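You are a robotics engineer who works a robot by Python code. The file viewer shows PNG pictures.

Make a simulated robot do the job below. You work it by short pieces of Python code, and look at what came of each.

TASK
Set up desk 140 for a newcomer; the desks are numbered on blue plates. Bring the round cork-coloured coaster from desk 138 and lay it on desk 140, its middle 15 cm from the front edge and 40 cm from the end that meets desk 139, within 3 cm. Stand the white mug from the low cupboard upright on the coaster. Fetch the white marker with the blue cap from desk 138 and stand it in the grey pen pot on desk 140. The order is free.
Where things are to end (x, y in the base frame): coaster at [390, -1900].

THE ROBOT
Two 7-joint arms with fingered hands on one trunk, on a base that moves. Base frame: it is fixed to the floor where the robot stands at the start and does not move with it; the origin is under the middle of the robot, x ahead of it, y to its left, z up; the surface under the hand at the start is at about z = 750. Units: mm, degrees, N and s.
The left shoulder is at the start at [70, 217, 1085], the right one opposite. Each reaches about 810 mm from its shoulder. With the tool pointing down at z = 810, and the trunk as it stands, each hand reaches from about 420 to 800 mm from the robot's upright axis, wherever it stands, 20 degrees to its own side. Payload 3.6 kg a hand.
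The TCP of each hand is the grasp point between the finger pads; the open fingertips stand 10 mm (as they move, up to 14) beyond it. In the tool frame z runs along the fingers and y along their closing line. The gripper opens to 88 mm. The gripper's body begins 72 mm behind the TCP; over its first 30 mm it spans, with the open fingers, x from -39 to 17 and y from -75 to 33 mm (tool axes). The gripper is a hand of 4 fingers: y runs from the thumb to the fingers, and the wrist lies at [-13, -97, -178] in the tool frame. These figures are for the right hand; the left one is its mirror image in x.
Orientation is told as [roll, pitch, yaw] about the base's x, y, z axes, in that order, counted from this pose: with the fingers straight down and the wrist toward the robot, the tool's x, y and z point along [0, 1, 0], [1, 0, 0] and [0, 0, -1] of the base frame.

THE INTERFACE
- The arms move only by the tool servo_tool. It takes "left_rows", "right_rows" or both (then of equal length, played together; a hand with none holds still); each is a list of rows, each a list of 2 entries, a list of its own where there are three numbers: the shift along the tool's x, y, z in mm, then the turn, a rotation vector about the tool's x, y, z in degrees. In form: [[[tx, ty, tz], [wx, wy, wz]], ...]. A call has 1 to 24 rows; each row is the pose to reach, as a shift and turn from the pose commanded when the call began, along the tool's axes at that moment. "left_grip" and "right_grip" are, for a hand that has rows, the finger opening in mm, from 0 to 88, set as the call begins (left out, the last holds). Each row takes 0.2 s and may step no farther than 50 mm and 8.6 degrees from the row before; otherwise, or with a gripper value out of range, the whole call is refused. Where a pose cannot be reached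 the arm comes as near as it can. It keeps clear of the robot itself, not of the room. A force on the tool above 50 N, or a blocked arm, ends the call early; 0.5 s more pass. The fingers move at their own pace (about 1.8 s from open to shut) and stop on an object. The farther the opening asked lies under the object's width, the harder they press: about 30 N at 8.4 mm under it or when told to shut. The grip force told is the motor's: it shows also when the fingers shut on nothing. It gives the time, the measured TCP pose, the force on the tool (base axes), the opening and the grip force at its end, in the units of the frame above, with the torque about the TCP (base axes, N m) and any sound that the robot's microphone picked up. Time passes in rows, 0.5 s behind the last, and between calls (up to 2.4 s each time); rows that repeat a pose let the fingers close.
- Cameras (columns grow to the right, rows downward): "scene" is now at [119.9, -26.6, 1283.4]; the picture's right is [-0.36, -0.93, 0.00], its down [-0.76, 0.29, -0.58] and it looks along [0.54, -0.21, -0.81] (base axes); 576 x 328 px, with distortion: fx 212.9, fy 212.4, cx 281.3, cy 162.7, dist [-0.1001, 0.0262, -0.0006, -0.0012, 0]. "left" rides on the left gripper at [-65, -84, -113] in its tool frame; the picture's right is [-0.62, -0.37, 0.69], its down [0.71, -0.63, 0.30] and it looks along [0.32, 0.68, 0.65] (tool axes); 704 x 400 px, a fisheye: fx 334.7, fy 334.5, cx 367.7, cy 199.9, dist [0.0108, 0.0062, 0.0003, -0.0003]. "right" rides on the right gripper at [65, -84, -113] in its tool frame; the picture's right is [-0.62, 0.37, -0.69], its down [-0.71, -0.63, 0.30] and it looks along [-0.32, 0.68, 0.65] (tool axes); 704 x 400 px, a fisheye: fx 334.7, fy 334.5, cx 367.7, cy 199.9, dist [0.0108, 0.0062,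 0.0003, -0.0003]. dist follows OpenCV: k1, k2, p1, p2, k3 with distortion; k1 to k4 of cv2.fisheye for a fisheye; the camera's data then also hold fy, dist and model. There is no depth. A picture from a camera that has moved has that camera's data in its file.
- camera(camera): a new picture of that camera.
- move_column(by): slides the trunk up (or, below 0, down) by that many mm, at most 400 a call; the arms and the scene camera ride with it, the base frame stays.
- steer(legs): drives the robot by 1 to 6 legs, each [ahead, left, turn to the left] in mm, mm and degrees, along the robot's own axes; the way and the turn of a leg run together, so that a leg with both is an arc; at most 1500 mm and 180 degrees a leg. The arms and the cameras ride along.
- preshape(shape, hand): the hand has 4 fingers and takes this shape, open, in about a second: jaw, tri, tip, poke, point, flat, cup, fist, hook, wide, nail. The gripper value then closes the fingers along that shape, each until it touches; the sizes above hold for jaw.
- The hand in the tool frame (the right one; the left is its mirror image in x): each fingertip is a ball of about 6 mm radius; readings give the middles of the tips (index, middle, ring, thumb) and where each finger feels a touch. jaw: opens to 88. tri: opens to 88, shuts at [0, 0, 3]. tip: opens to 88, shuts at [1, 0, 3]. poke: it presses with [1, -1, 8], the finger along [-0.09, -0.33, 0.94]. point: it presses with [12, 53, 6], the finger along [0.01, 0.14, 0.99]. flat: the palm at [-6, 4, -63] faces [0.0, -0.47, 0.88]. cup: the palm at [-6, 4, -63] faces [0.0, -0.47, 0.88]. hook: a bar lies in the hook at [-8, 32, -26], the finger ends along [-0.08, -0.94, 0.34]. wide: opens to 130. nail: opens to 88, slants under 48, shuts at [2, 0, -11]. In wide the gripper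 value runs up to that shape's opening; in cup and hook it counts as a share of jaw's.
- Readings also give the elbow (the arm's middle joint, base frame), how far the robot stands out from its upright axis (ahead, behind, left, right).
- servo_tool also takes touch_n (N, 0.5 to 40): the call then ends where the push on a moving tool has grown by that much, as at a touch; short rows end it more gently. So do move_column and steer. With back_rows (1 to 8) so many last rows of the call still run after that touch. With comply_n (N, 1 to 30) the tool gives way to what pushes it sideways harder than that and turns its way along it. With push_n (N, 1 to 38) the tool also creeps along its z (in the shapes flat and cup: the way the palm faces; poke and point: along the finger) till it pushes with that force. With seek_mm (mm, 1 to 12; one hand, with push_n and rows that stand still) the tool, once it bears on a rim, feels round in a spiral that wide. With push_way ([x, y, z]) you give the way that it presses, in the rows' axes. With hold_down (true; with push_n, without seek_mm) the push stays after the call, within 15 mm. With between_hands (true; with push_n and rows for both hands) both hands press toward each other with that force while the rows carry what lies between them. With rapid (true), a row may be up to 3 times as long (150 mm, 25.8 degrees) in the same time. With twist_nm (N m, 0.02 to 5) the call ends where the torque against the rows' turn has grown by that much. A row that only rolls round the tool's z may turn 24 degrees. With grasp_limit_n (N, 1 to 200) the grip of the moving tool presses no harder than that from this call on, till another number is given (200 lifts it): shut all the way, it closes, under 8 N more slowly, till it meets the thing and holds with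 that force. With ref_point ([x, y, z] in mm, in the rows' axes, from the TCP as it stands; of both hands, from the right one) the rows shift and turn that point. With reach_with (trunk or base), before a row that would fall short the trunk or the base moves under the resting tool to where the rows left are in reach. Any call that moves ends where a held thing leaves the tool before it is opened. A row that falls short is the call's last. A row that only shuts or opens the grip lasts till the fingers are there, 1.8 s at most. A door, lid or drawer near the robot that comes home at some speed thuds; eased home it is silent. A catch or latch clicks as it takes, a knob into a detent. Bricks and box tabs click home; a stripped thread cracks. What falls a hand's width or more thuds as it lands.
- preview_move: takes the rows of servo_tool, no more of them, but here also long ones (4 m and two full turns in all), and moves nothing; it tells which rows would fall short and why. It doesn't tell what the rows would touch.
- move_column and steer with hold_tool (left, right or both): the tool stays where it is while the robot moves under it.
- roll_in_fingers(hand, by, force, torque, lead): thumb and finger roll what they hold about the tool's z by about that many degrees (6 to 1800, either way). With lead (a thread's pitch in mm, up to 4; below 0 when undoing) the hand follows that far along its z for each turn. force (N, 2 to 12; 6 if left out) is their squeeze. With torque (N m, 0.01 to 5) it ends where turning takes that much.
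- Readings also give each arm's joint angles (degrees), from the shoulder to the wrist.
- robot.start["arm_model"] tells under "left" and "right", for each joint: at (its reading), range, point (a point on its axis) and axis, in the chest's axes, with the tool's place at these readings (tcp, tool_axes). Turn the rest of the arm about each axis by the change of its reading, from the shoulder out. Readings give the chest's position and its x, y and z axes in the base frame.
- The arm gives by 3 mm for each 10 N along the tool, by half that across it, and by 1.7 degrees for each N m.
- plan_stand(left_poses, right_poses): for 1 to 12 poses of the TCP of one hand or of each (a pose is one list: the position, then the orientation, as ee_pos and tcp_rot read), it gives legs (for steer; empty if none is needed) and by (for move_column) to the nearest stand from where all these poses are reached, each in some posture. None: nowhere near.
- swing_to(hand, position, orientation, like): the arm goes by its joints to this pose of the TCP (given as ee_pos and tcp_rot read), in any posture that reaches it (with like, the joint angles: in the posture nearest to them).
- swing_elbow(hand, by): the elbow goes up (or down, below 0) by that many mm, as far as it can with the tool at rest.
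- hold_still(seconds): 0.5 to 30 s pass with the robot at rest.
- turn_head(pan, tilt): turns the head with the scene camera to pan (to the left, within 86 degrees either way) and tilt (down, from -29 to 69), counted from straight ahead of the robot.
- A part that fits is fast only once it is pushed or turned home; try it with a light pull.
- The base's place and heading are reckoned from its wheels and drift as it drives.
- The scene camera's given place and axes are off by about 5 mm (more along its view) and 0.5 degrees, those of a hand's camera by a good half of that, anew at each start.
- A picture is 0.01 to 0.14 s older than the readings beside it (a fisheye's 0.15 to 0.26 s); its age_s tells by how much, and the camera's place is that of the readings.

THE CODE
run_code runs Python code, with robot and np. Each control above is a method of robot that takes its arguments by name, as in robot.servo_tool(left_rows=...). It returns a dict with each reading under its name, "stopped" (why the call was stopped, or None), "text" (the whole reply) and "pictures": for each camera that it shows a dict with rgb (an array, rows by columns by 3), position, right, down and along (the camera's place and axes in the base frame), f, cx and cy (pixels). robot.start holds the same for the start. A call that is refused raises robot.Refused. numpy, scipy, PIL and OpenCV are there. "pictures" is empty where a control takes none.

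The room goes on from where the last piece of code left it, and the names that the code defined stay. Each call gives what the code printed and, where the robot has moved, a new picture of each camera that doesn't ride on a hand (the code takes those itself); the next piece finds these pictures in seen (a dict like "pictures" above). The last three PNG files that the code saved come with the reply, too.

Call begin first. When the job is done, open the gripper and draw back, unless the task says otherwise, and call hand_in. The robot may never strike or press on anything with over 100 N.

Request:
begin()

```text
The code runs in /workdir/runs/start0.
time: 0.0
left_ee_pos: [428.7, 193.2, 1045.3]
left_tcp_rot: [0.0, 0.0, -0.1]
left_force: [-0.2, -0.7, 0.2]
left_torque: [0.01, 0.04, -0.02]
left_finger_gap: 87.5
left_gripper_force: 0.0
left_shape: jaw
left_fingertips: [[-5.1, 49.5, 1.9], [9.7, 50.2, 3.0], [23.1, 50.0, -0.1], [0.2, -50.7, 1.3]]
left_joint angles: [68.8, 62.5, -38.5, 132.7, 70.4, -103.0, 56.6]
left_elbow: [212.1, 451.5, 1053.0]
right_ee_pos: [514.1, -245.9, 1011.6]
right_tcp_rot: [0.1, 0.1, 0.0]
right_force: [0.3, 0.5, -0.4]
right_torque: [-0.03, 0.0, 0.01]
right_finger_gap: 87.5
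right_gripper_force: 0.0
right_shape: jaw
right_fingertips: [[5.2, 48.6, 1.4], [-9.1, 49.7, 2.7], [-23.0, 49.1, -0.5], [-0.3, -50.3, 0.8]]
right_joint angles: [59.8, 60.9, -36.4, 117.3, -118.4, 93.3, -138.9]
right_elbow: [211.9, -452.1, 1030.9]
trunk travel left (down, up): [-575.0, 365.0]
robot x, y, heading: [1.9, -1.1, 0.0]
stands out: [577.0, 316.0, 530.0, 529.0]
chest position: [-0.2, -0.8, 1085.6]
chest axes: [[1.0, 0.0, 0.0], [0.0, 1.0, 0.0], [0.0, 0.0, 1.0]]
head pan, tilt: [-20.8, 54.4]
at 0 s; pictures: scene
```

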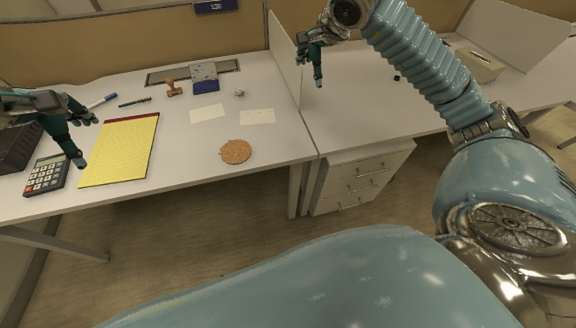

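```python
import numpy as np, cv2, json
from PIL import Image
print(robot.start.keys())
print(robot.start['arm_model'])
p=robot.start['pictures']['scene']
print({k:v for k,v in p.items() if k!='rgb'})
def save(p,name,s=2):
    im=Image.fromarray(p['rgb']); im=im.resize((int(im.width*s),int(im.height*s)),Image.LANCZOS); im.save(name)
save(p,'s0.png',3)
r=robot.camera(camera='left'); print(r['text']); save(r['pictures']['left'],'l0.png')
r=robot.camera(camera='right'); save(r['pictures']['right'],'r0.png')
```

```text
dict_keys(['stopped', 'text', 'time', 'left_ee_pos', 'left_tcp_rot', 'left_force', 'left_torque', 'left_finger_gap', 'left_gripper_force', 'left_shape', 'left_fingertips', 'left_joint angles', 'left_elbow', 'right_ee_pos', 'right_tcp_rot', 'right_force', 'right_torque', 'right_finger_gap', 'right_gripper_force', 'right_shape', 'right_fingertips', 'right_joint angles', 'right_elbow', 'trunk travel left (down, up)', 'robot x, y, heading', 'stands out', 'chest position', 'chest axes', 'head pan, tilt', 'pictures', 'arm_model'])
{'left': {'at': [68.85, 62.5, -38.54, 132.71, 70.41, -102.96, 56.55], 'range': [[-66.0, 170.0], [-23.0, 147.0], [-147.0, 147.0], [2.0, 144.0], [-164.0, 164.0], [-115.0, 115.0], [-172.0, 172.0]], 'point': [[70.0, 149.2, 0.0], [70.0, 217.2, 0.0], [105.8, 291.0, -13.9], [212.6, 454.7, -30.7], [268.0, 384.0, 28.1], [332.5, 205.6, 138.4], [365.6, 205.6, 94.5]], 'axis': [[0.0, -1.0, 0.0], [0.3608, 0.0, 0.9326], [-0.4306, -0.887, 0.1666], [0.4223, -0.3611, -0.8314], [-0.2941, 0.8131, -0.5025], [-0.6663, -0.5513, -0.5021], [-0.6019, 0.0, 0.7986]], 'slides': [False, False, False, False, False, False, False], 'tcp': [429.4, 192.9, -39.4], 'tool_axes': [[-0.0001, 1.0, -0.0001], [1.0, 0.0001, 0.0001], [0.0001, -0.0001, -1.0]]}, 'right': {'at': [59.8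, 60.95, -36.43, 117.27, -118.36, 93.26, -138.86], 'range': [[-66.0, 170.0], [-23.0, 147.0], [-147.0, 147.0], [2.0, 144.0], [-164.0, 164.0], [-115.0, 115.0], [-172.0, 172.0]], 'point': [[70.0, -149.2, 0.0], [70.0, -217.2, 0.0], [104.9, -289.9, -20.3], [211.2, -451.1, -55.0], [292.0, -402.1, -4.1], [416.3, -257.9, 105.2], [449.4, -257.9, 61.3]], 'axis': [[0.0, -1.0, 0.0], [-0.5029, 0.0, -0.8643], [0.4198, -0.8742, -0.2442], [-0.3093, -0.3907, 0.867], [0.5662, 0.6568, 0.498], [-0.5254, 0.7531, -0.3959], [0.6019, 0.0001, -0.7986]], 'slides': [False, False, False, False, False, False, False], 'tcp': [513.2, -245.3, -72.6], 'tool_axes': [[-0.0001, 1.0, 0.0001], [1.0, 0.0001, 0.0001], [0.0001, 0.0001, -1.0]]}}
{'position': array([ 119.9,  -26.6, 1283.4]), 'right': array([-0.3558, -0.9346,  0.    ]), 'down': array([-0.7602,  0.2894, -0.5817]), 'along': array([ 0.5437, -0.207 , -0.8134]), 'f': 212.9, 'cx': 281.3, 'cy': 162.7, 'fy': 212.4, 'dist': array([-0.1001,  0.0262, -0.0006, -0.0012,  0.    ]), 'model': 'radial', 'age_s': 0.018}
taken
at 0 s; pictures: s0.png, l0.png, r0.png
```

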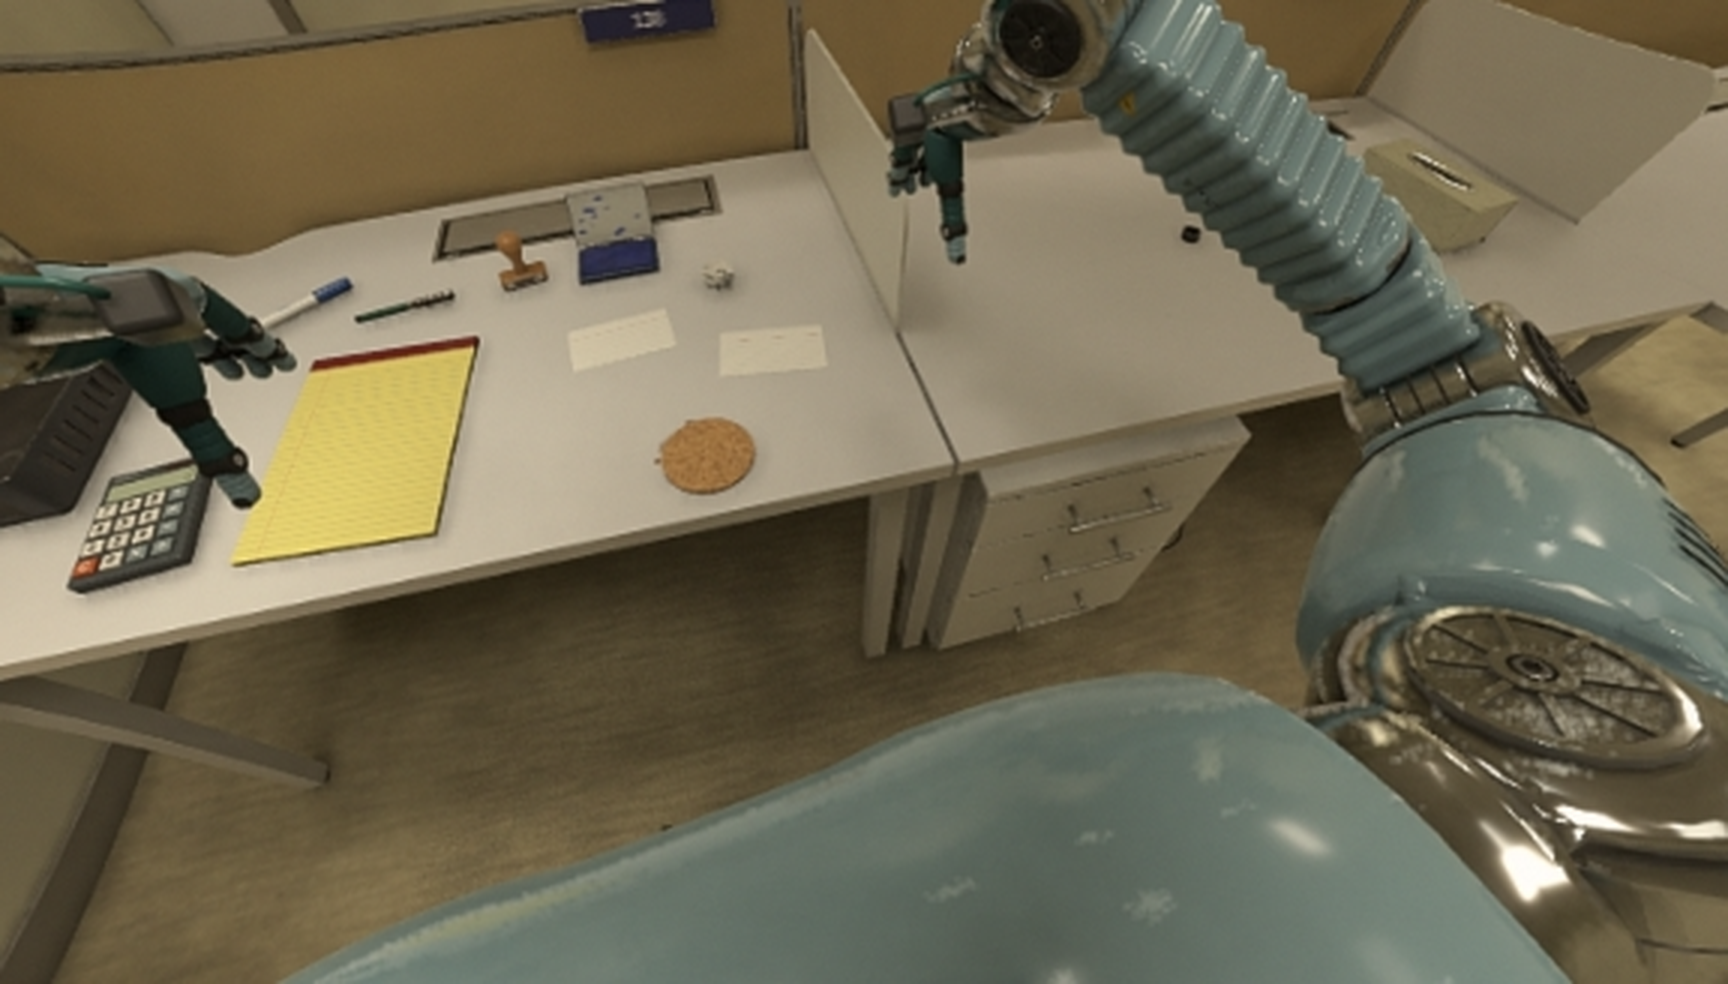

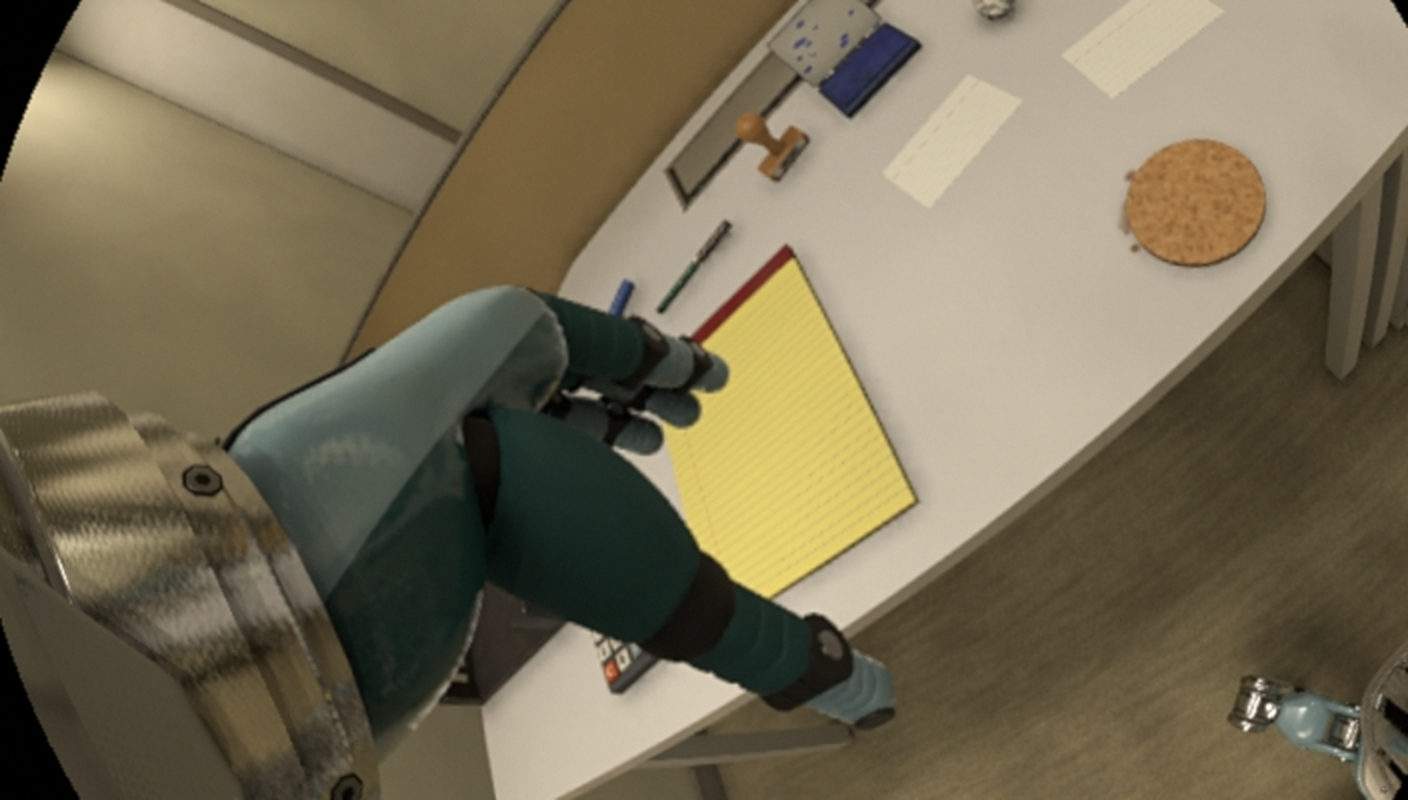

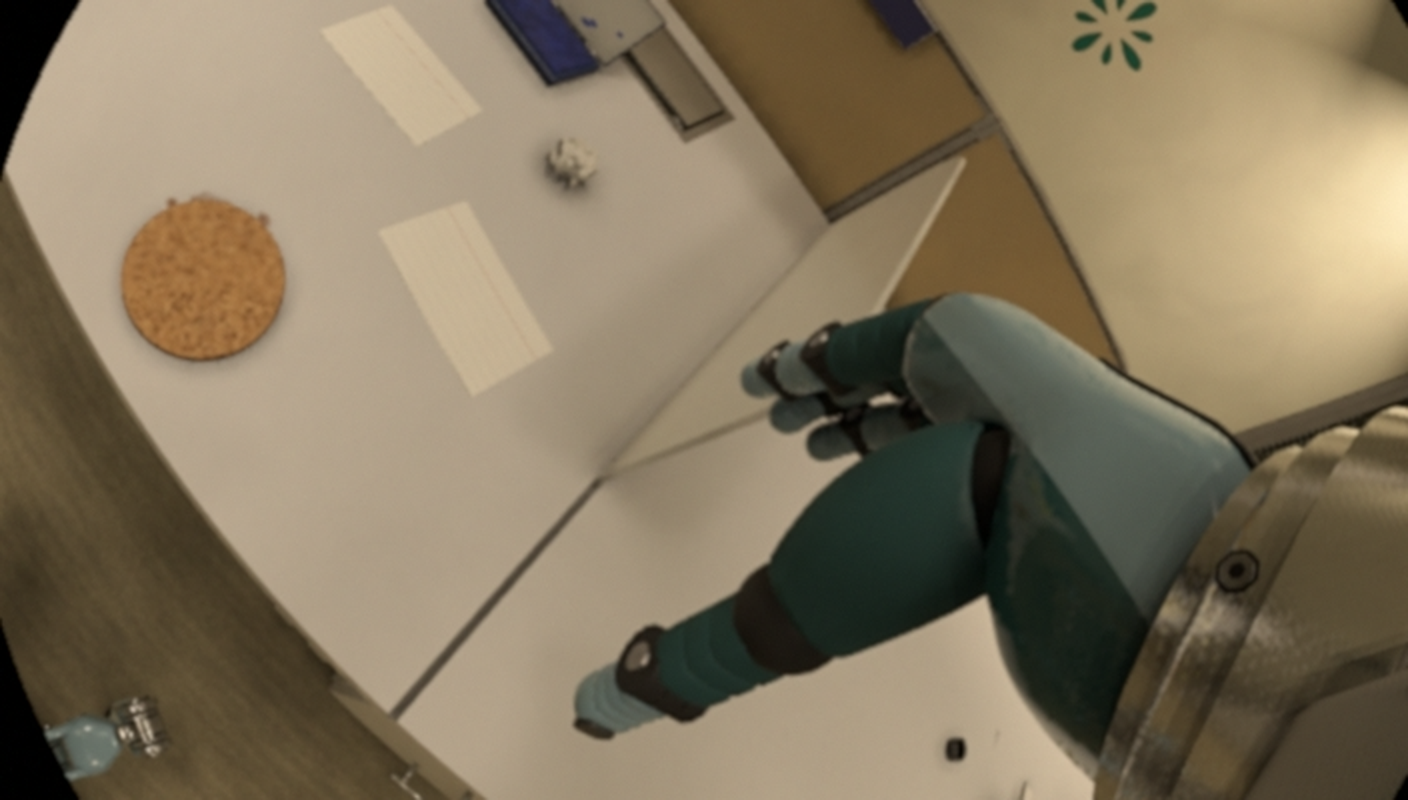

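```python
from scipy.spatial.transform import Rotation as Rot
def ray(p,u,v):
    K=np.array([[p['f'],0,p['cx']],[0,p.get('fy',p['f']),p['cy']],[0,0,1.]])
    pt=np.array([[[u,v]]],float)
    if p.get('model')=='radial':
        n=cv2.undistortPointsIter(pt,K,np.array(p['dist'],float),None,None,(3,100,1e-9))[0,0]
    else:
        n=cv2.fisheye.undistortPoints(pt,K,np.array(p['dist'],float)[:4])[0,0]
    d=n[0]*np.array(p['right'])+n[1]*np.array(p['down'])+np.array(p['along'])
    return d/np.linalg.norm(d)
def hit(p,u,v,z=750,s=1):
    if s!=1: u=(u+.5)/s-.5; v=(v+.5)/s-.5
    d=ray(p,u,v); o=np.array(p['position']); return o+d*(z-o[2])/d[2]
def proj(p,X):
    X=np.atleast_2d(np.array(X,float))-np.array(p['position'])
    C=np.stack([X@p['right'],X@p['down'],X@p['along']],1)
    K=np.array([[p['f'],0,p['cx']],[0,p.get('fy',p['f']),p['cy']],[0,0,1.]])
    if p.get('model')=='radial':
        return cv2.projectPoints(C,np.zeros(3),np.zeros(3),K,np.array(p['dist'],float))[0][:,0]
    return cv2.fisheye.projectPoints(C[:,None,:],np.zeros(3),np.zeros(3),K,np.array(p['dist'],float)[:4])[0][:,0]
def tri(obs):
    A=np.zeros((3,3));b=np.zeros(3);L=[]
    for (p,u,v,s) in obs:
        d=ray(p,(u+.5)/s-.5,(v+.5)/s-.5); M=np.eye(3)-np.outer(d,d); A+=M; b+=M@np.array(p['position']);L.append((M,np.array(p['position'])))
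    X=np.linalg.solve(A,b); return X,[round(np.linalg.norm(M@(X-o)),1) for M,o in L]
def cam(c): return robot.camera(camera=c)['pictures'][c]
np.set_printoptions(precision=1,suppress=True)
s0=robot.start['pictures']['scene']; l0=cam('left'); r0=cam('right')
print(l0['model'])
print('coaster',tri([(s0,708,455,3),(l0,1195,201,2),(r0,203,278,2)]))
print(hit(s0,708,455,755,3),hit(l0,1195,201,755,2),hit(r0,203,278,755,2))
print('desk corner',hit(s0,957,463,750,3),hit(s0,0,668,750,3),hit(s0,900,333,750,3),hit(s0,810,150,750,3))
print('marker',hit(s0,350,285,758,3),hit(s0,265,323,758,3))
H={}
for pan,tilt in [(-80,25),(-45,20),(75,25)]:
    robot.turn_head(pan=pan,tilt=tilt); H[pan]=cam('scene'); save(H[pan],f'h{pan}.png',3)
```

```text
fisheye
coaster (array([565.3, -41. , 750.8]), [np.float64(3.6), np.float64(2.0), np.float64(4.0)])
[566.5 -41.1 755. ] [563.1 -37.1 755. ] [560.1 -44.9 755. ]
desk corner [ 466.  -285.7  750. ] [562.4 638.4 750. ] [ 677.4 -312.9  750. ] [1174.4 -363.8  750. ]
marker [1055.4  369.9  758. ] [1012.6  479.1  758. ]
at 6 s; pictures: scene, h-80.png, h-45.png, h75.png
```

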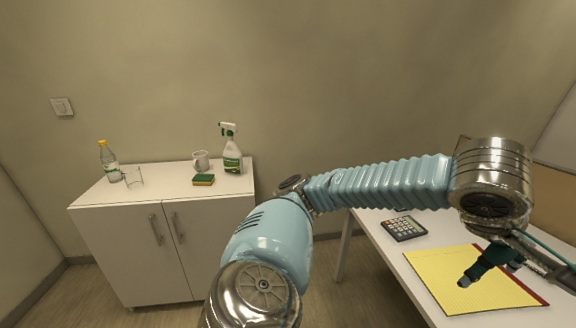

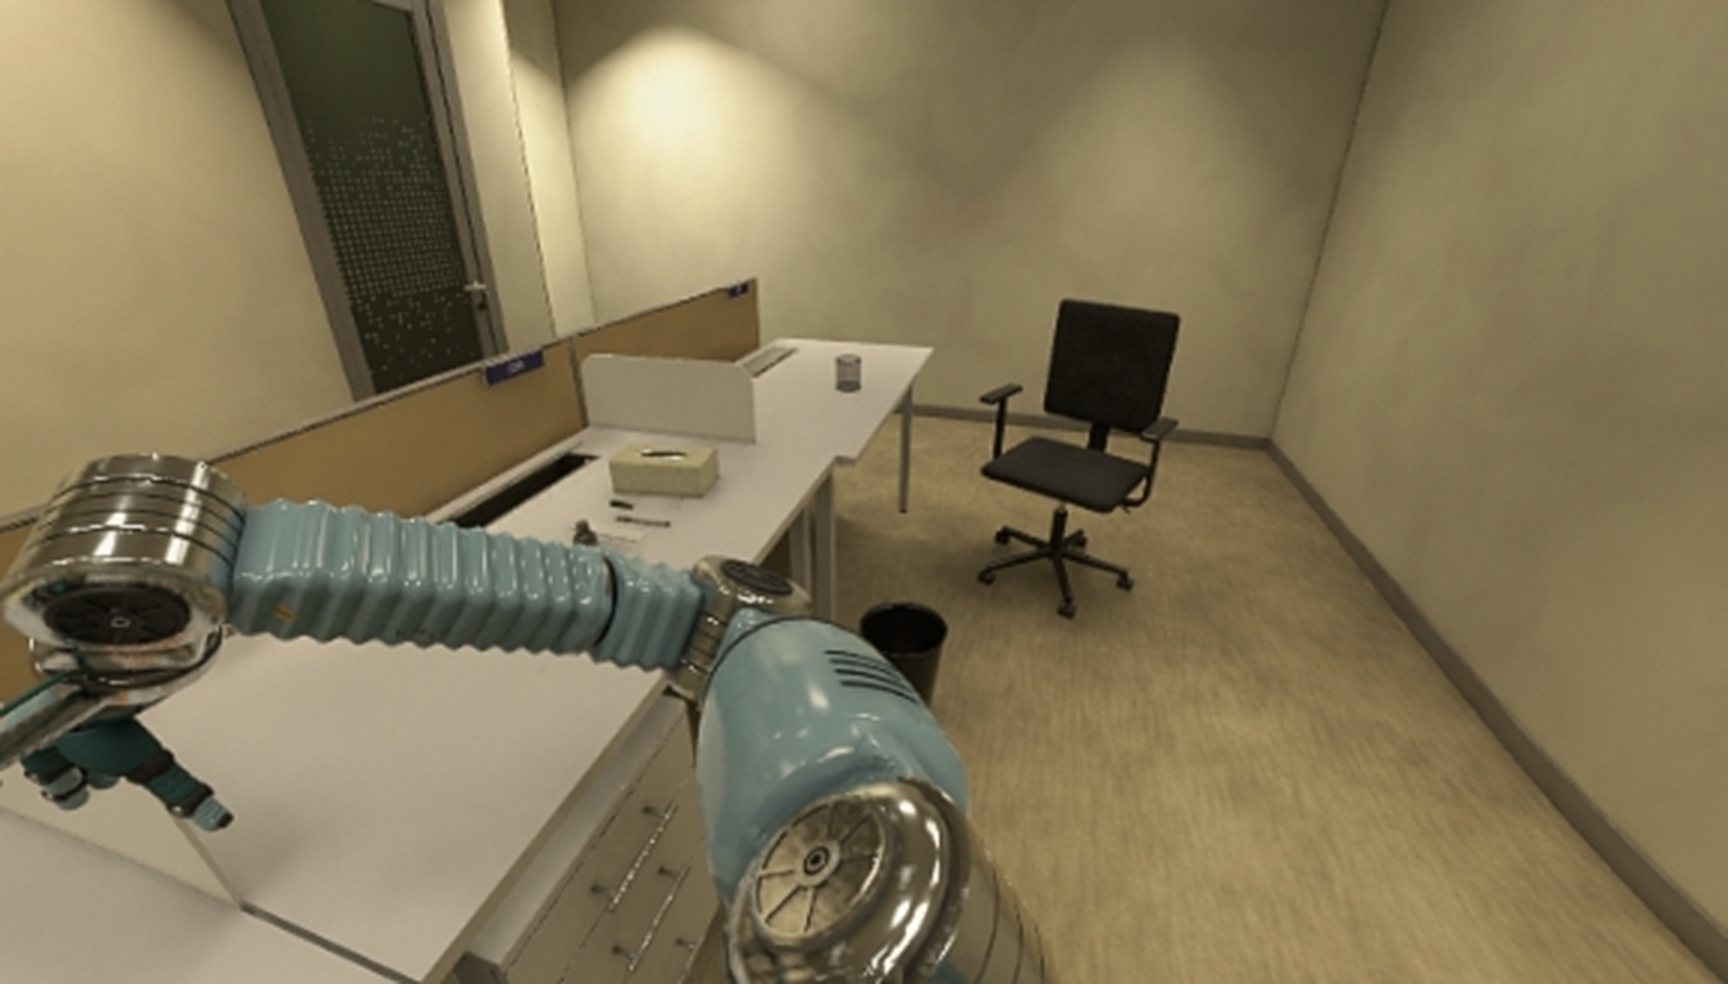

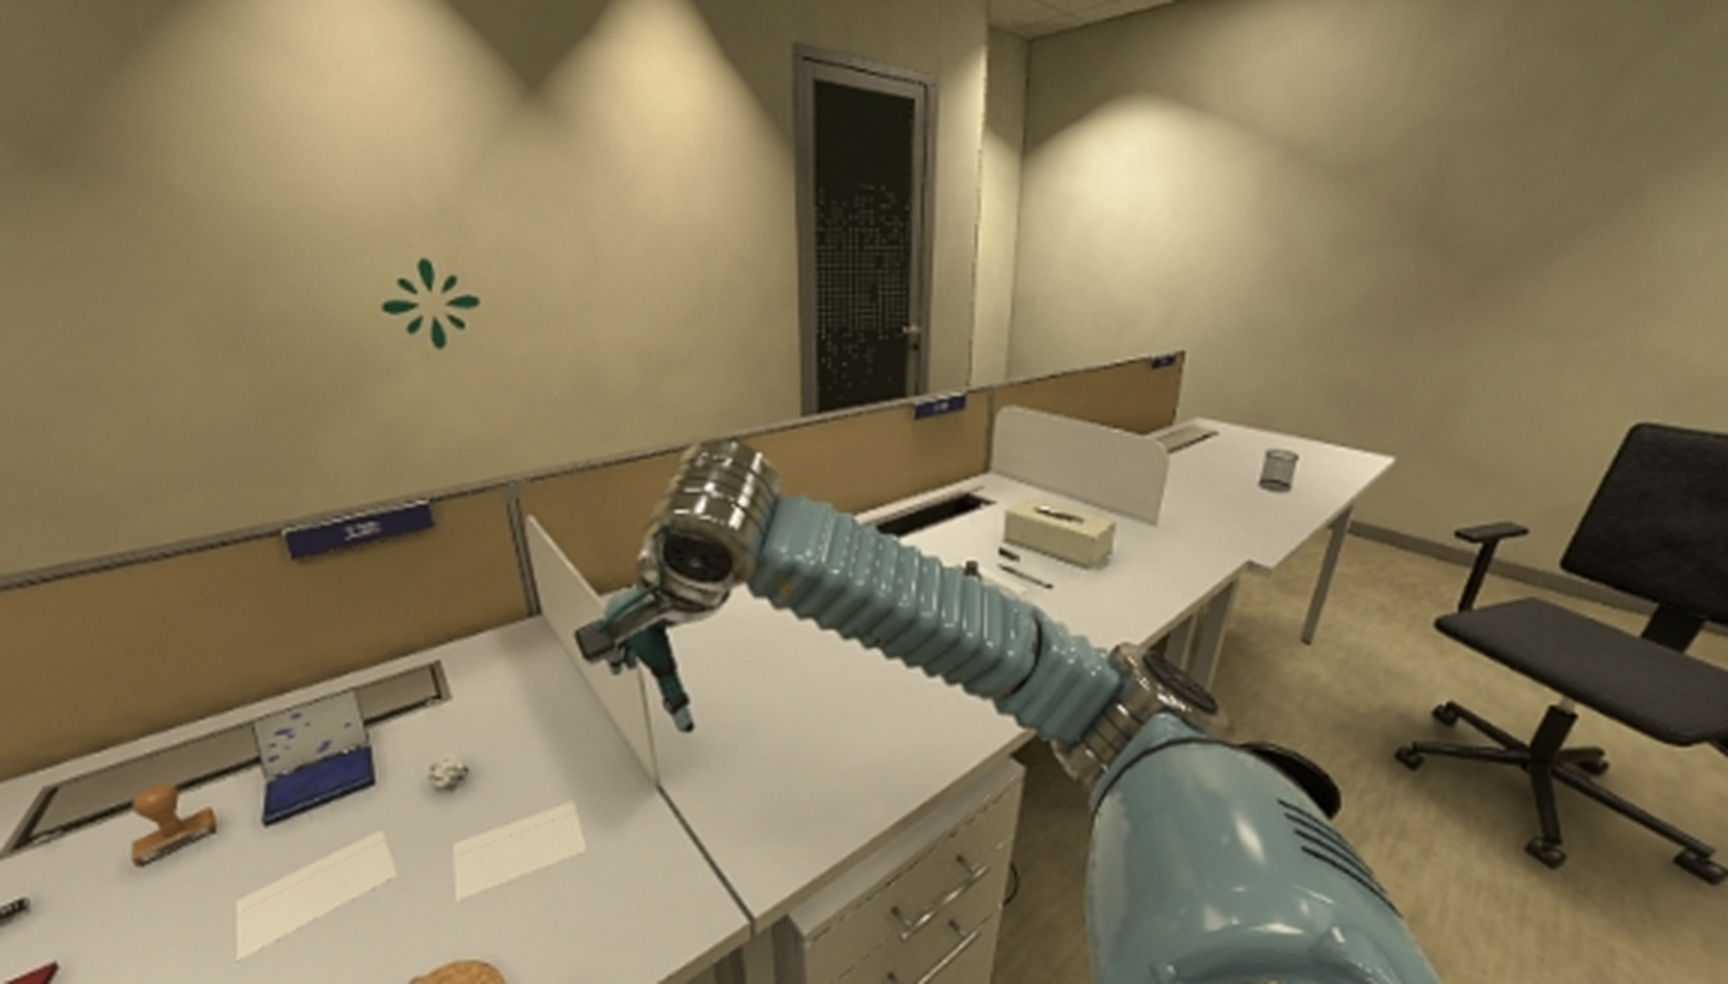

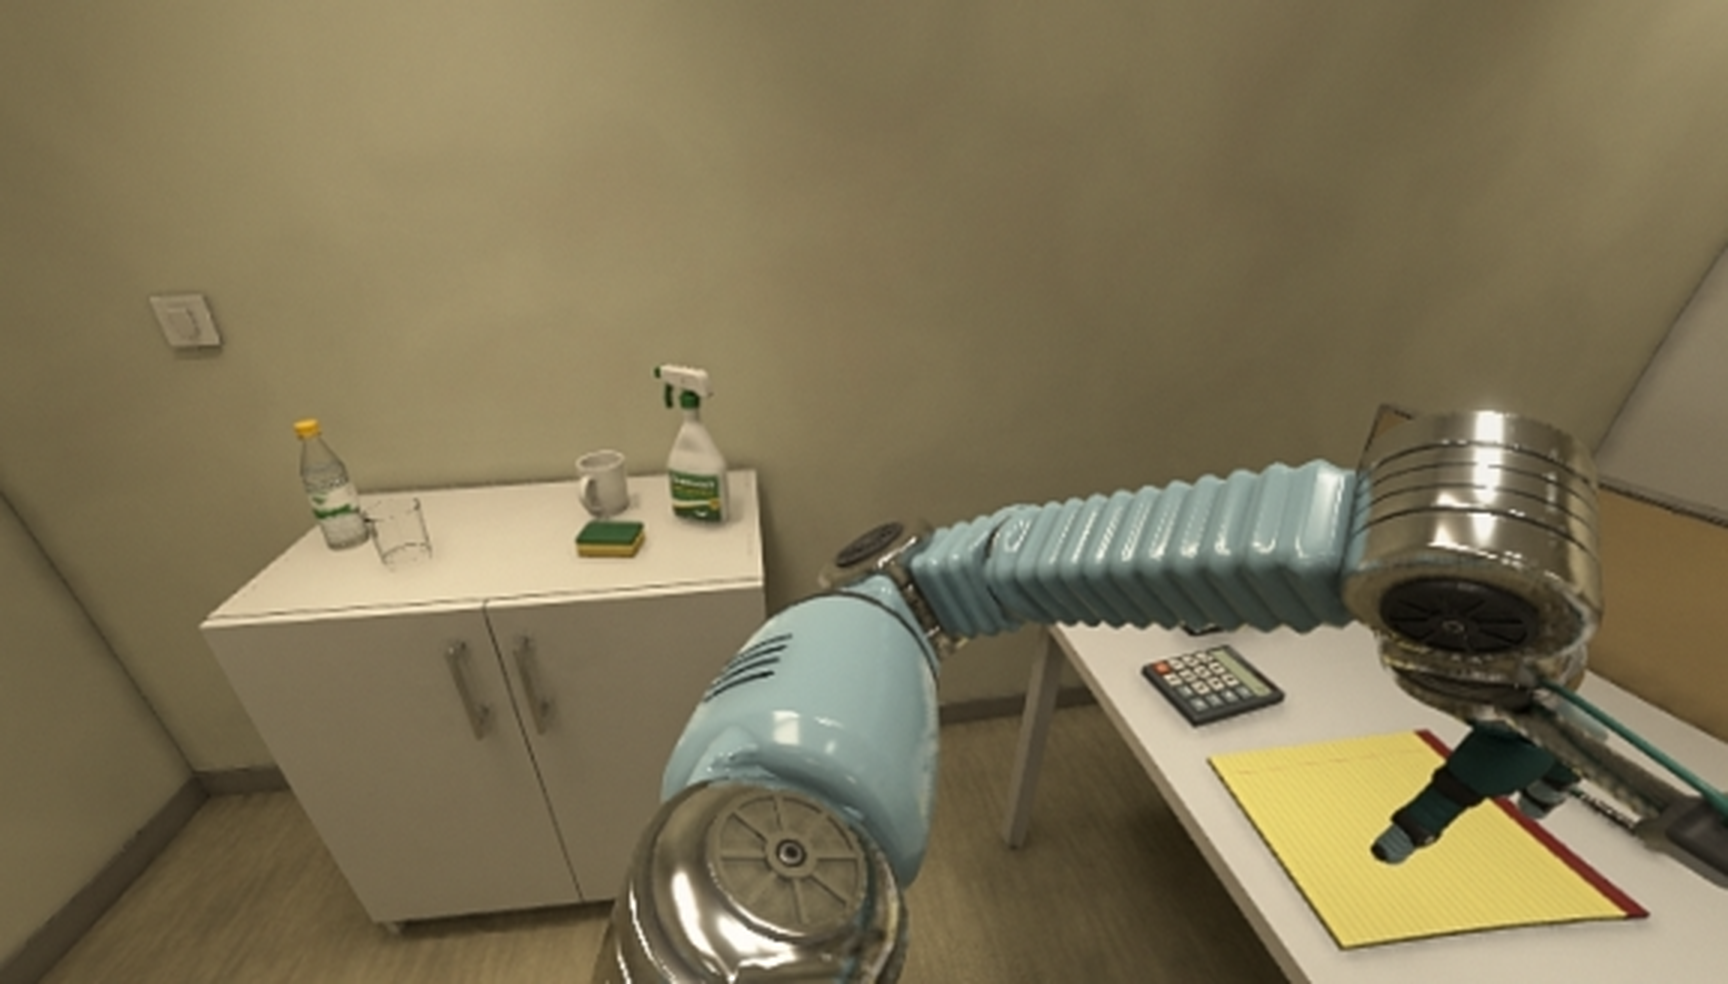

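```python
a=H[-80];b=H[75];c=H[-45]
for n,(u,v,z) in dict(corner140=(855,460,750),corner139=(835,458,750),far140=(934,348,750),back140=(778,338,750),pot=(848,388,750),bin=(903,625,300),chairw1=(985,582,0),chairw2=(1066,614,0),chairw3=(1125,588,0),chairw4=(1003,543,0),wallcorner=(1268,448,0),wall2=(1690,984,0),leg140=(904,513,0),divider=(756,442,750),dividerb=(587,428,750),seat=(983,470,480)).items():
    print(n,hit(a,u,v,z,3))
print('pot',tri([(a,848,388,3),(c,1274,487,3)]))
for n,(u,v,z) in dict(cupfoot=(392,932,0),wallL=(205,795,0),wallL2=(1050,712,0),wallb=(40,984,0),deskleg=(1015,848,0),deskc=(1050,628,750),cupL=(203,625,800),cupR=(762,580,800),mug=(603,508,800)).items():
    print(n,hit(b,u,v,z,3))
robot.turn_head(pan=15,tilt=38); s1=cam('scene'); save(s1,'s1.png',3)
```

```text
corner140 [  288.3 -1487.4   750. ]
corner139 [  337.7 -1491.6   750. ]
far140 [  161.  -2762.5   750. ]
back140 [  854.7 -2844.6   750. ]
pot [  410.5 -2099.1   750. ]
bin [  153.3 -1463.6   300. ]
chairw1 [ -102.9 -2180.1     0. ]
chairw2 [ -383.  -2017.4     0. ]
chairw3 [ -629.  -2221.5     0. ]
chairw4 [ -184.3 -2495.6     0. ]
wallcorner [-1852.1 -3935.7     0. ]
wall2 [-1413.1  -980.7     0. ]
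leg140 [  252.8 -2702.1     0. ]
divider [  557.7 -1563.9   750. ]
dividerb [ 1054.9 -1592.    750. ]
seat [  -50.  -2126.4   480. ]
pot (array([  427.9, -2197.8,   718.5]), [np.float64(2.9), np.float64(2.9)])
cupfoot [-634.4 1006.7    0. ]
wallL [-1227.1  1479.2     0. ]
wallL2 [ 984.1 1232.8    0. ]
wallb [-1241.7  1074.8     0. ]
deskleg [683.6 874.9   0. ]
deskc [560.4 739.4 750. ]
cupL [-629.8  974.7  800. ]
cupR [162.8 902.4 800. ]
mug [ -89.1 1217.   800. ]
at 7 s; pictures: scene, s1.png
```

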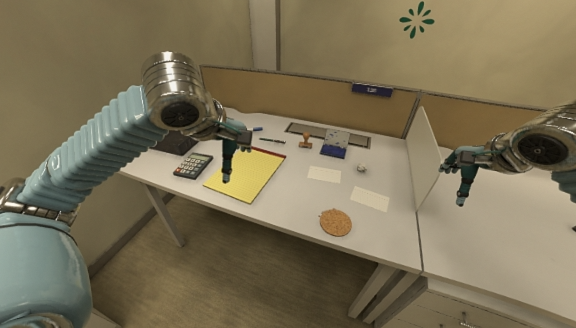

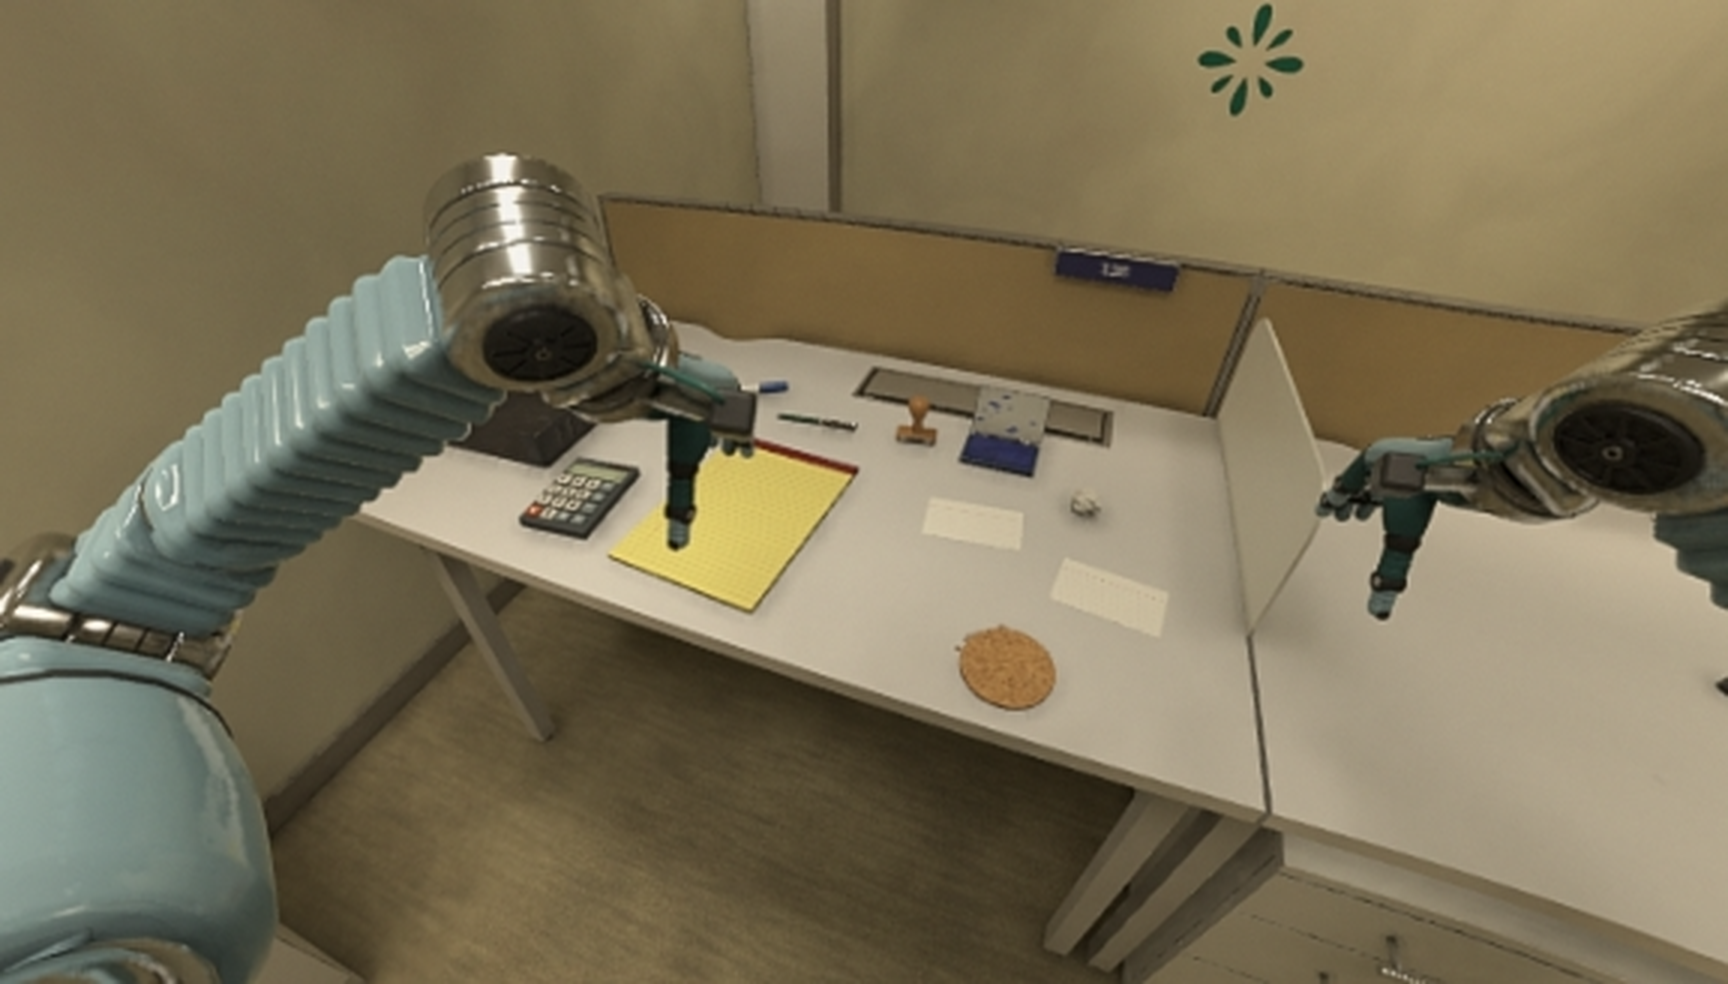

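```python
def crop(p,name,u,v,w,h,s=8):
    im=Image.fromarray(p['rgb']).crop((u,v,u+w,v+h)).resize((w*s,h*s),Image.BICUBIC); im.save(name)
def corkmask(p):
    hsv=cv2.cvtColor(p['rgb'],cv2.COLOR_RGB2HSV)
    return hsv
def fitcirc(P):
    A=np.c_[2*P[:,0],2*P[:,1],np.ones(len(P))]; s=np.linalg.lstsq(A,(P[:,:2]**2).sum(1),rcond=None)[0]
    return s[:2],np.sqrt(s[2]+s[0]**2+s[1]**2)
def coaster(p,u,v,z,thr=100):
    big=cv2.resize(p['rgb'],None,fx=4,fy=4,interpolation=cv2.INTER_CUBIC)
    hsv=cv2.cvtColor(big,cv2.COLOR_RGB2HSV)
    m=((hsv[...,1]>thr)&(hsv[...,0]<20)).astype(np.uint8)
    m=cv2.morphologyEx(m,cv2.MORPH_CLOSE,np.ones((5,5)));m=cv2.morphologyEx(m,cv2.MORPH_OPEN,np.ones((15,15)))
    n,lab=cv2.connectedComponents(m); k=lab[int(v*4),int(u*4)]
    cs=cv2.findContours((lab==k).astype(np.uint8),cv2.RETR_EXTERNAL,cv2.CHAIN_APPROX_NONE)[0][0][:,0]
    P=np.array([hit(p,x,y,z,4) for x,y in cs[::5]]); return fitcirc(P)
for p,u,v in [(s0,236,152),(s1,336,222),(l0,597,100),(r0,101,139)]:
    print(coaster(p,u,v,753))
crop(l0,'c1.png',540,50,120,100);crop(r0,'c2.png',40,80,120,110);crop(b,'c3.png',170,110,100,90,10)
```

```text
(array([569.6, -40.9]), np.float64(50.53857648642223))
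(array([571.1, -35.7]), np.float64(50.58585817674315))
(array([565.5, -38.3]), np.float64(50.307278976590275))
(array([562.2, -43.2]), np.float64(50.04513283210662))
at 7 s; pictures: c1.png, c2.png, c3.png
```

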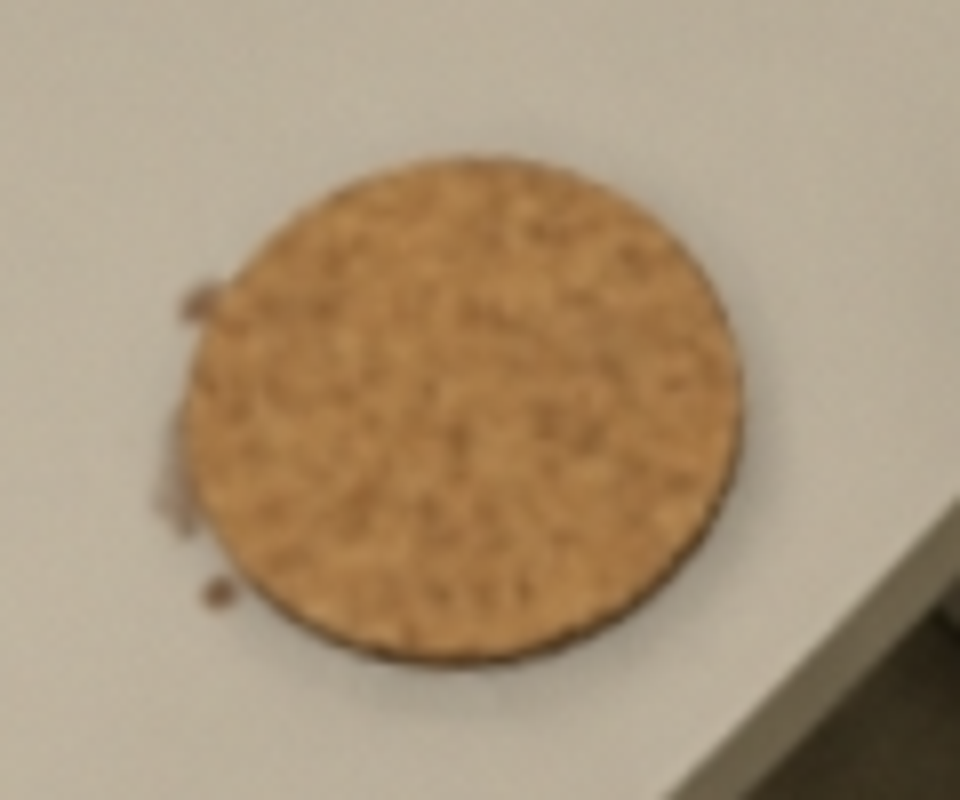

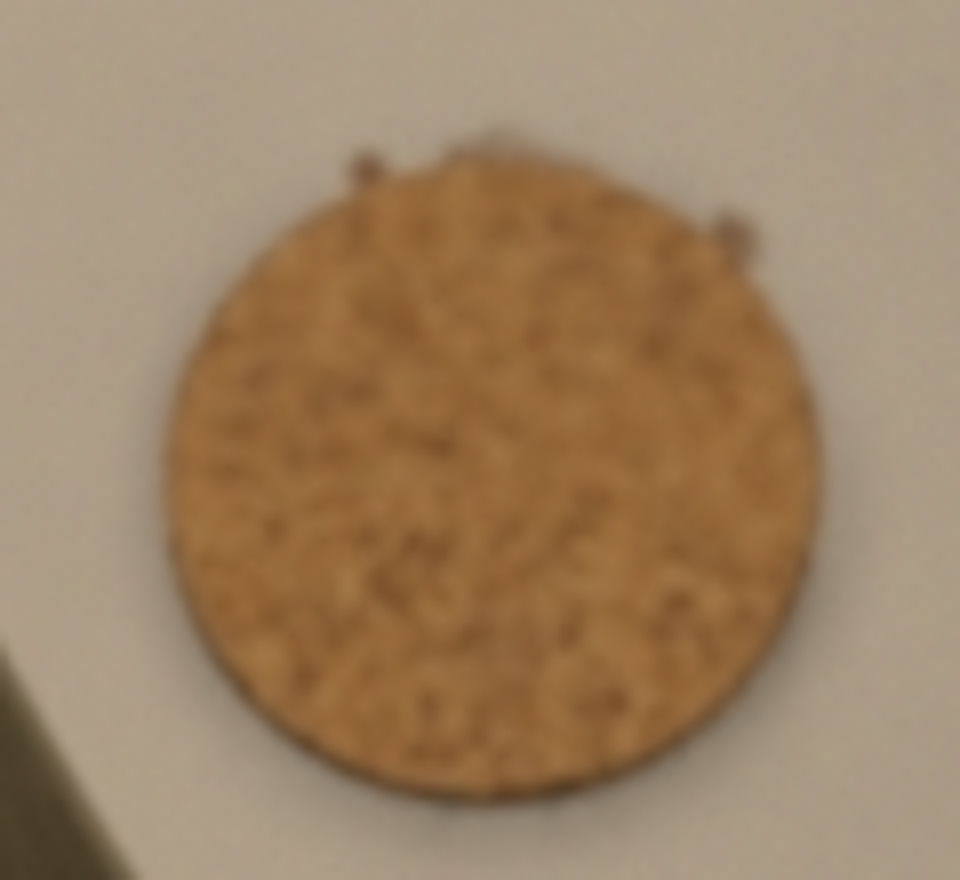

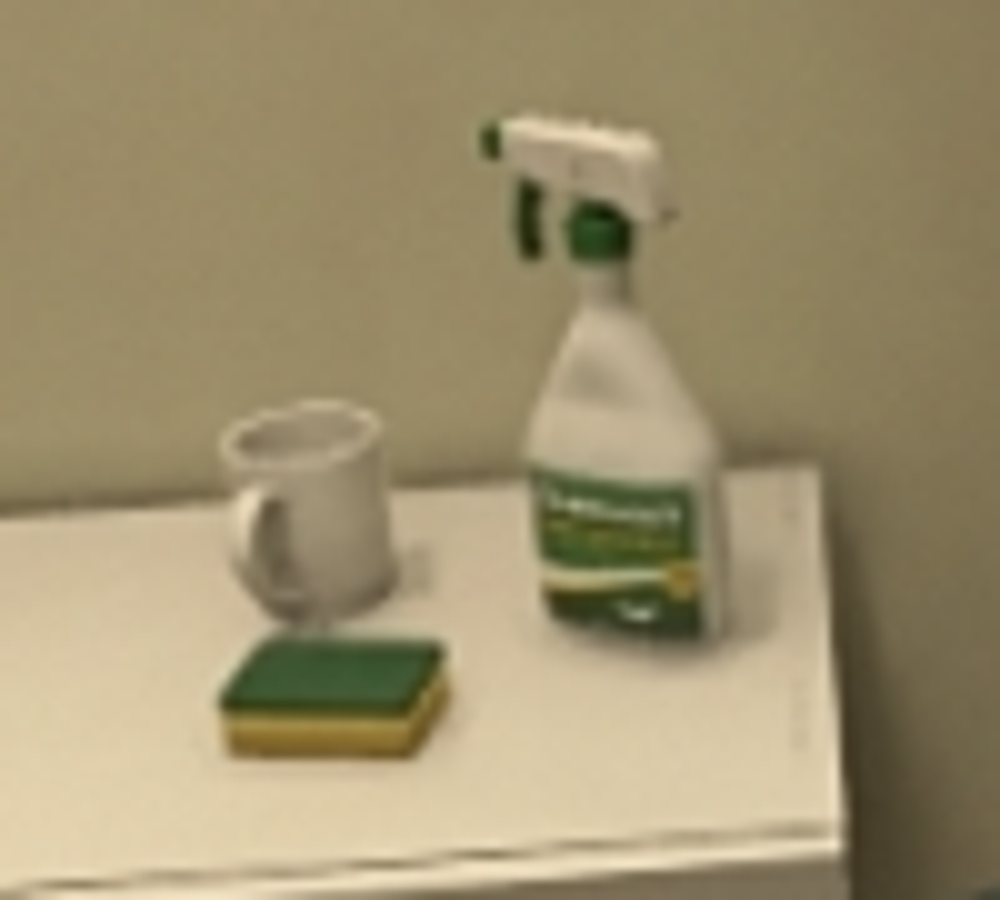

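```python
R0=np.array([[0,1,0],[1,0,0],[0,0,-1.]]).T
def rpy2R(r): return Rot.from_euler('xyz',r,degrees=True).as_matrix()@R0
def R2rpy(R): return Rot.from_matrix(R@R0.T).as_euler('xyz',degrees=True)
S={}
def upd(r):
    for k,v in r.items():
        if k not in('pictures','text'): S[k]=v
    return r
def pose(h): return np.array(S[h+'_ee_pos'],float),rpy2R(S[h+'_tcp_rot'])
def show(h,r=None):
    print(h,'pos',S[h+'_ee_pos'],'rot',S[h+'_tcp_rot'],'F',S[h+'_force'],'gap',S[h+'_finger_gap'],'gf',S[h+'_gripper_force'],'stop',S.get('stopped'))
def mkrows(h,P=None,R=None,step=30,astep=6,n=None):
    p,Rc=pose(h)
    P=p if P is None else np.array(P,float)
    R=Rc if R is None else (rpy2R(R) if np.ndim(R)==1 else R)
    d=Rc.T@(P-p); w=Rot.from_matrix(Rc.T@R).as_rotvec(degrees=True)
    n=n or max(1,int(np.ceil(max(np.linalg.norm(d)/step,np.linalg.norm(w)/astep))))
    return [[(d*(i+1)/n).tolist(),(w*(i+1)/n).tolist()] for i in range(n)]
def prev(h,P=None,R=None):
    rows=mkrows(h,P,R,n=8); r=robot.preview_move(**{h+'_rows':rows}); print(r['text']); return r
def move(h,P=None,R=None,grip=None,step=30,astep=6,v=True,**kw):
    p,Rc=pose(h)
    P=p if P is None else np.array(P,float); R=Rc if R is None else R
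    for it in range(6):
        rows=mkrows(h,P,R,step,astep); last=len(rows)<=24
        a={h+'_rows':rows[:24]}; 
        if grip is not None: a[h+'_grip']=grip
        r=upd(robot.servo_tool(**a,**kw))
        if last or r['stopped']: break
    if v: show(h)
    ex=[l for l in r['text'].split('\n') if ':' not in l or l.split(':')[0] not in r]
    if v and ex: print(ex)
    return r
def rel(h,d,**kw): return move(h,pose(h)[0]+np.array(d,float),**kw)
def grip(h,g,n=3,**kw):
    r=upd(robot.servo_tool(**{h+'_rows':[[[0,0,0],[0,0,0]]]*n,h+'_grip':g},**kw)); show(h); print(S[h+'_fingertips']); return r
r=upd(robot.preshape(shape='wide',hand='right')); print(r['text'])
prev('right',[566,-40,850],[0,0,25])
prev('right',[566,-40,750],[0,0,25])
```

```text
time: 8.1
left_ee_pos: [428.6, 193.3, 1045.4]
left_tcp_rot: [0.0, 0.0, -0.1]
left_force: [0.3, 0.3, -0.3]
left_torque: [-0.03, 0.02, 0.05]
left_finger_gap: 87.5
left_gripper_force: 0.1
left_shape: jaw
left_fingertips: [[-5.1, 49.5, 1.9], [9.7, 50.2, 3.0], [23.1, 50.0, -0.1], [0.2, -50.7, 1.3]]
left_joint angles: [68.9, 62.5, -38.5, 132.7, 70.4, -103.0, 56.6]
left_elbow: [212.1, 451.5, 1053.0]
right_ee_pos: [514.1, -245.9, 1011.7]
right_tcp_rot: [0.1, 0.1, 0.0]
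right_force: [-0.1, 0.5, -0.8]
right_torque: [-0.01, 0.03, 0.01]
right_finger_gap: 119.3
right_gripper_force: 0.0
right_shape: wide
right_fingertips: [[5.4, 68.6, -9.7], [-10.0, 69.7, -10.1], [-23.2, 68.5, -11.5], [0.6, -69.9, -11.6]]
right_joint angles: [59.8, 60.9, -36.4, 117.3, -118.4, 93.3, -138.9]
right_elbow: [211.9, -452.1, 1030.9]
trunk travel left (down, up): [-575.0, 365.0]
robot x, y, heading: [1.9, -1.1, 0.0]
stands out: [594.0, 316.0, 530.0, 529.0]
chest position: [-0.2, -0.8, 1085.6]
chest axes: [[1.0, 0.0, 0.0], [0.0, 1.0, 0.0], [0.0, 0.0, 1.0]]
head pan, tilt: [15.0, 38.1]
every row is in reach
right fingertips at the last pose, as now bent (base frame): [[627.0, -6.0, 859.0], [633.0, -18.0, 861.0], [639.0, -31.0, 864.0], [502.0, -69.0, 863.0]]
every row is in reach
right fingertips at the last pose, as now bent (base frame): [[627.0, -6.0, 760.0], [633.0, -18.0, 761.0], [640.0, -31.0, 765.0], [502.0, -69.0, 763.0]]
at 8 s; pictures: scene
```

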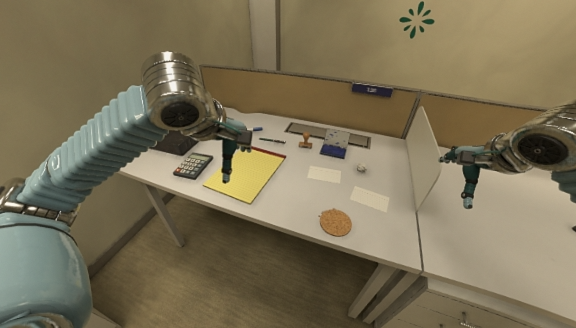

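```python
move('right',[545,-80,960],[0,0,15])
move('right',[566,-40,830],[0,0,25],grip=116)
for g in (116,100,92,116): grip('right',g,n=4)
r1=cam('right'); save(r1,'r1.png')
robot.turn_head(pan=0,tilt=50); s2=cam('scene'); save(s2,'s2.png',3)
```

```text
right pos [545.3, -77.7, 958.8] rot [-0.2, 0.1, 14.9] F [0.8, -0.3, 1.0] gap 129.0 gf 0.1 stop None
right pos [565.8, -41.3, 834.0] rot [0.2, 0.0, 25.0] F [0.1, -0.3, 0.0] gap 115.9 gf 0.0 stop None
right pos [565.6, -41.4, 834.1] rot [0.1, -0.1, 25.1] F [0.6, 0.3, 0.1] gap 116.5 gf 0.1 stop None
[[4.9, 62.9, -7.4], [-8.9, 63.9, -5.4], [-22.9, 65.2, -9.6], [-0.3, -64.7, -7.0]]
right pos [565.7, -41.4, 834.1] rot [0.1, -0.1, 25.1] F [0.3, 0.1, -0.4] gap 99.3 gf 0.0 stop None
[[5.0, 56.5, -1.3], [-8.1, 56.1, -0.2], [-23.2, 55.6, -2.8], [0.1, -56.1, -2.2]]
right pos [565.6, -41.4, 834.1] rot [0.1, -0.1, 25.1] F [-0.2, 0.9, -0.6] gap 93.1 gf 0.0 stop None
[[4.9, 51.7, 1.3], [-9.6, 52.1, 2.2], [-22.7, 53.2, -1.1], [-0.2, -52.3, 0.3]]
right pos [565.6, -41.4, 834.1] rot [0.1, -0.1, 25.1] F [0.4, -0.2, 0.8] gap 116.6 gf 0.2 stop None
[[5.7, 62.6, -6.6], [-8.2, 63.9, -5.7], [-22.5, 64.0, -10.0], [-0.4, -65.3, -6.7]]
at 19 s; pictures: scene, r1.png, s2.png
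```

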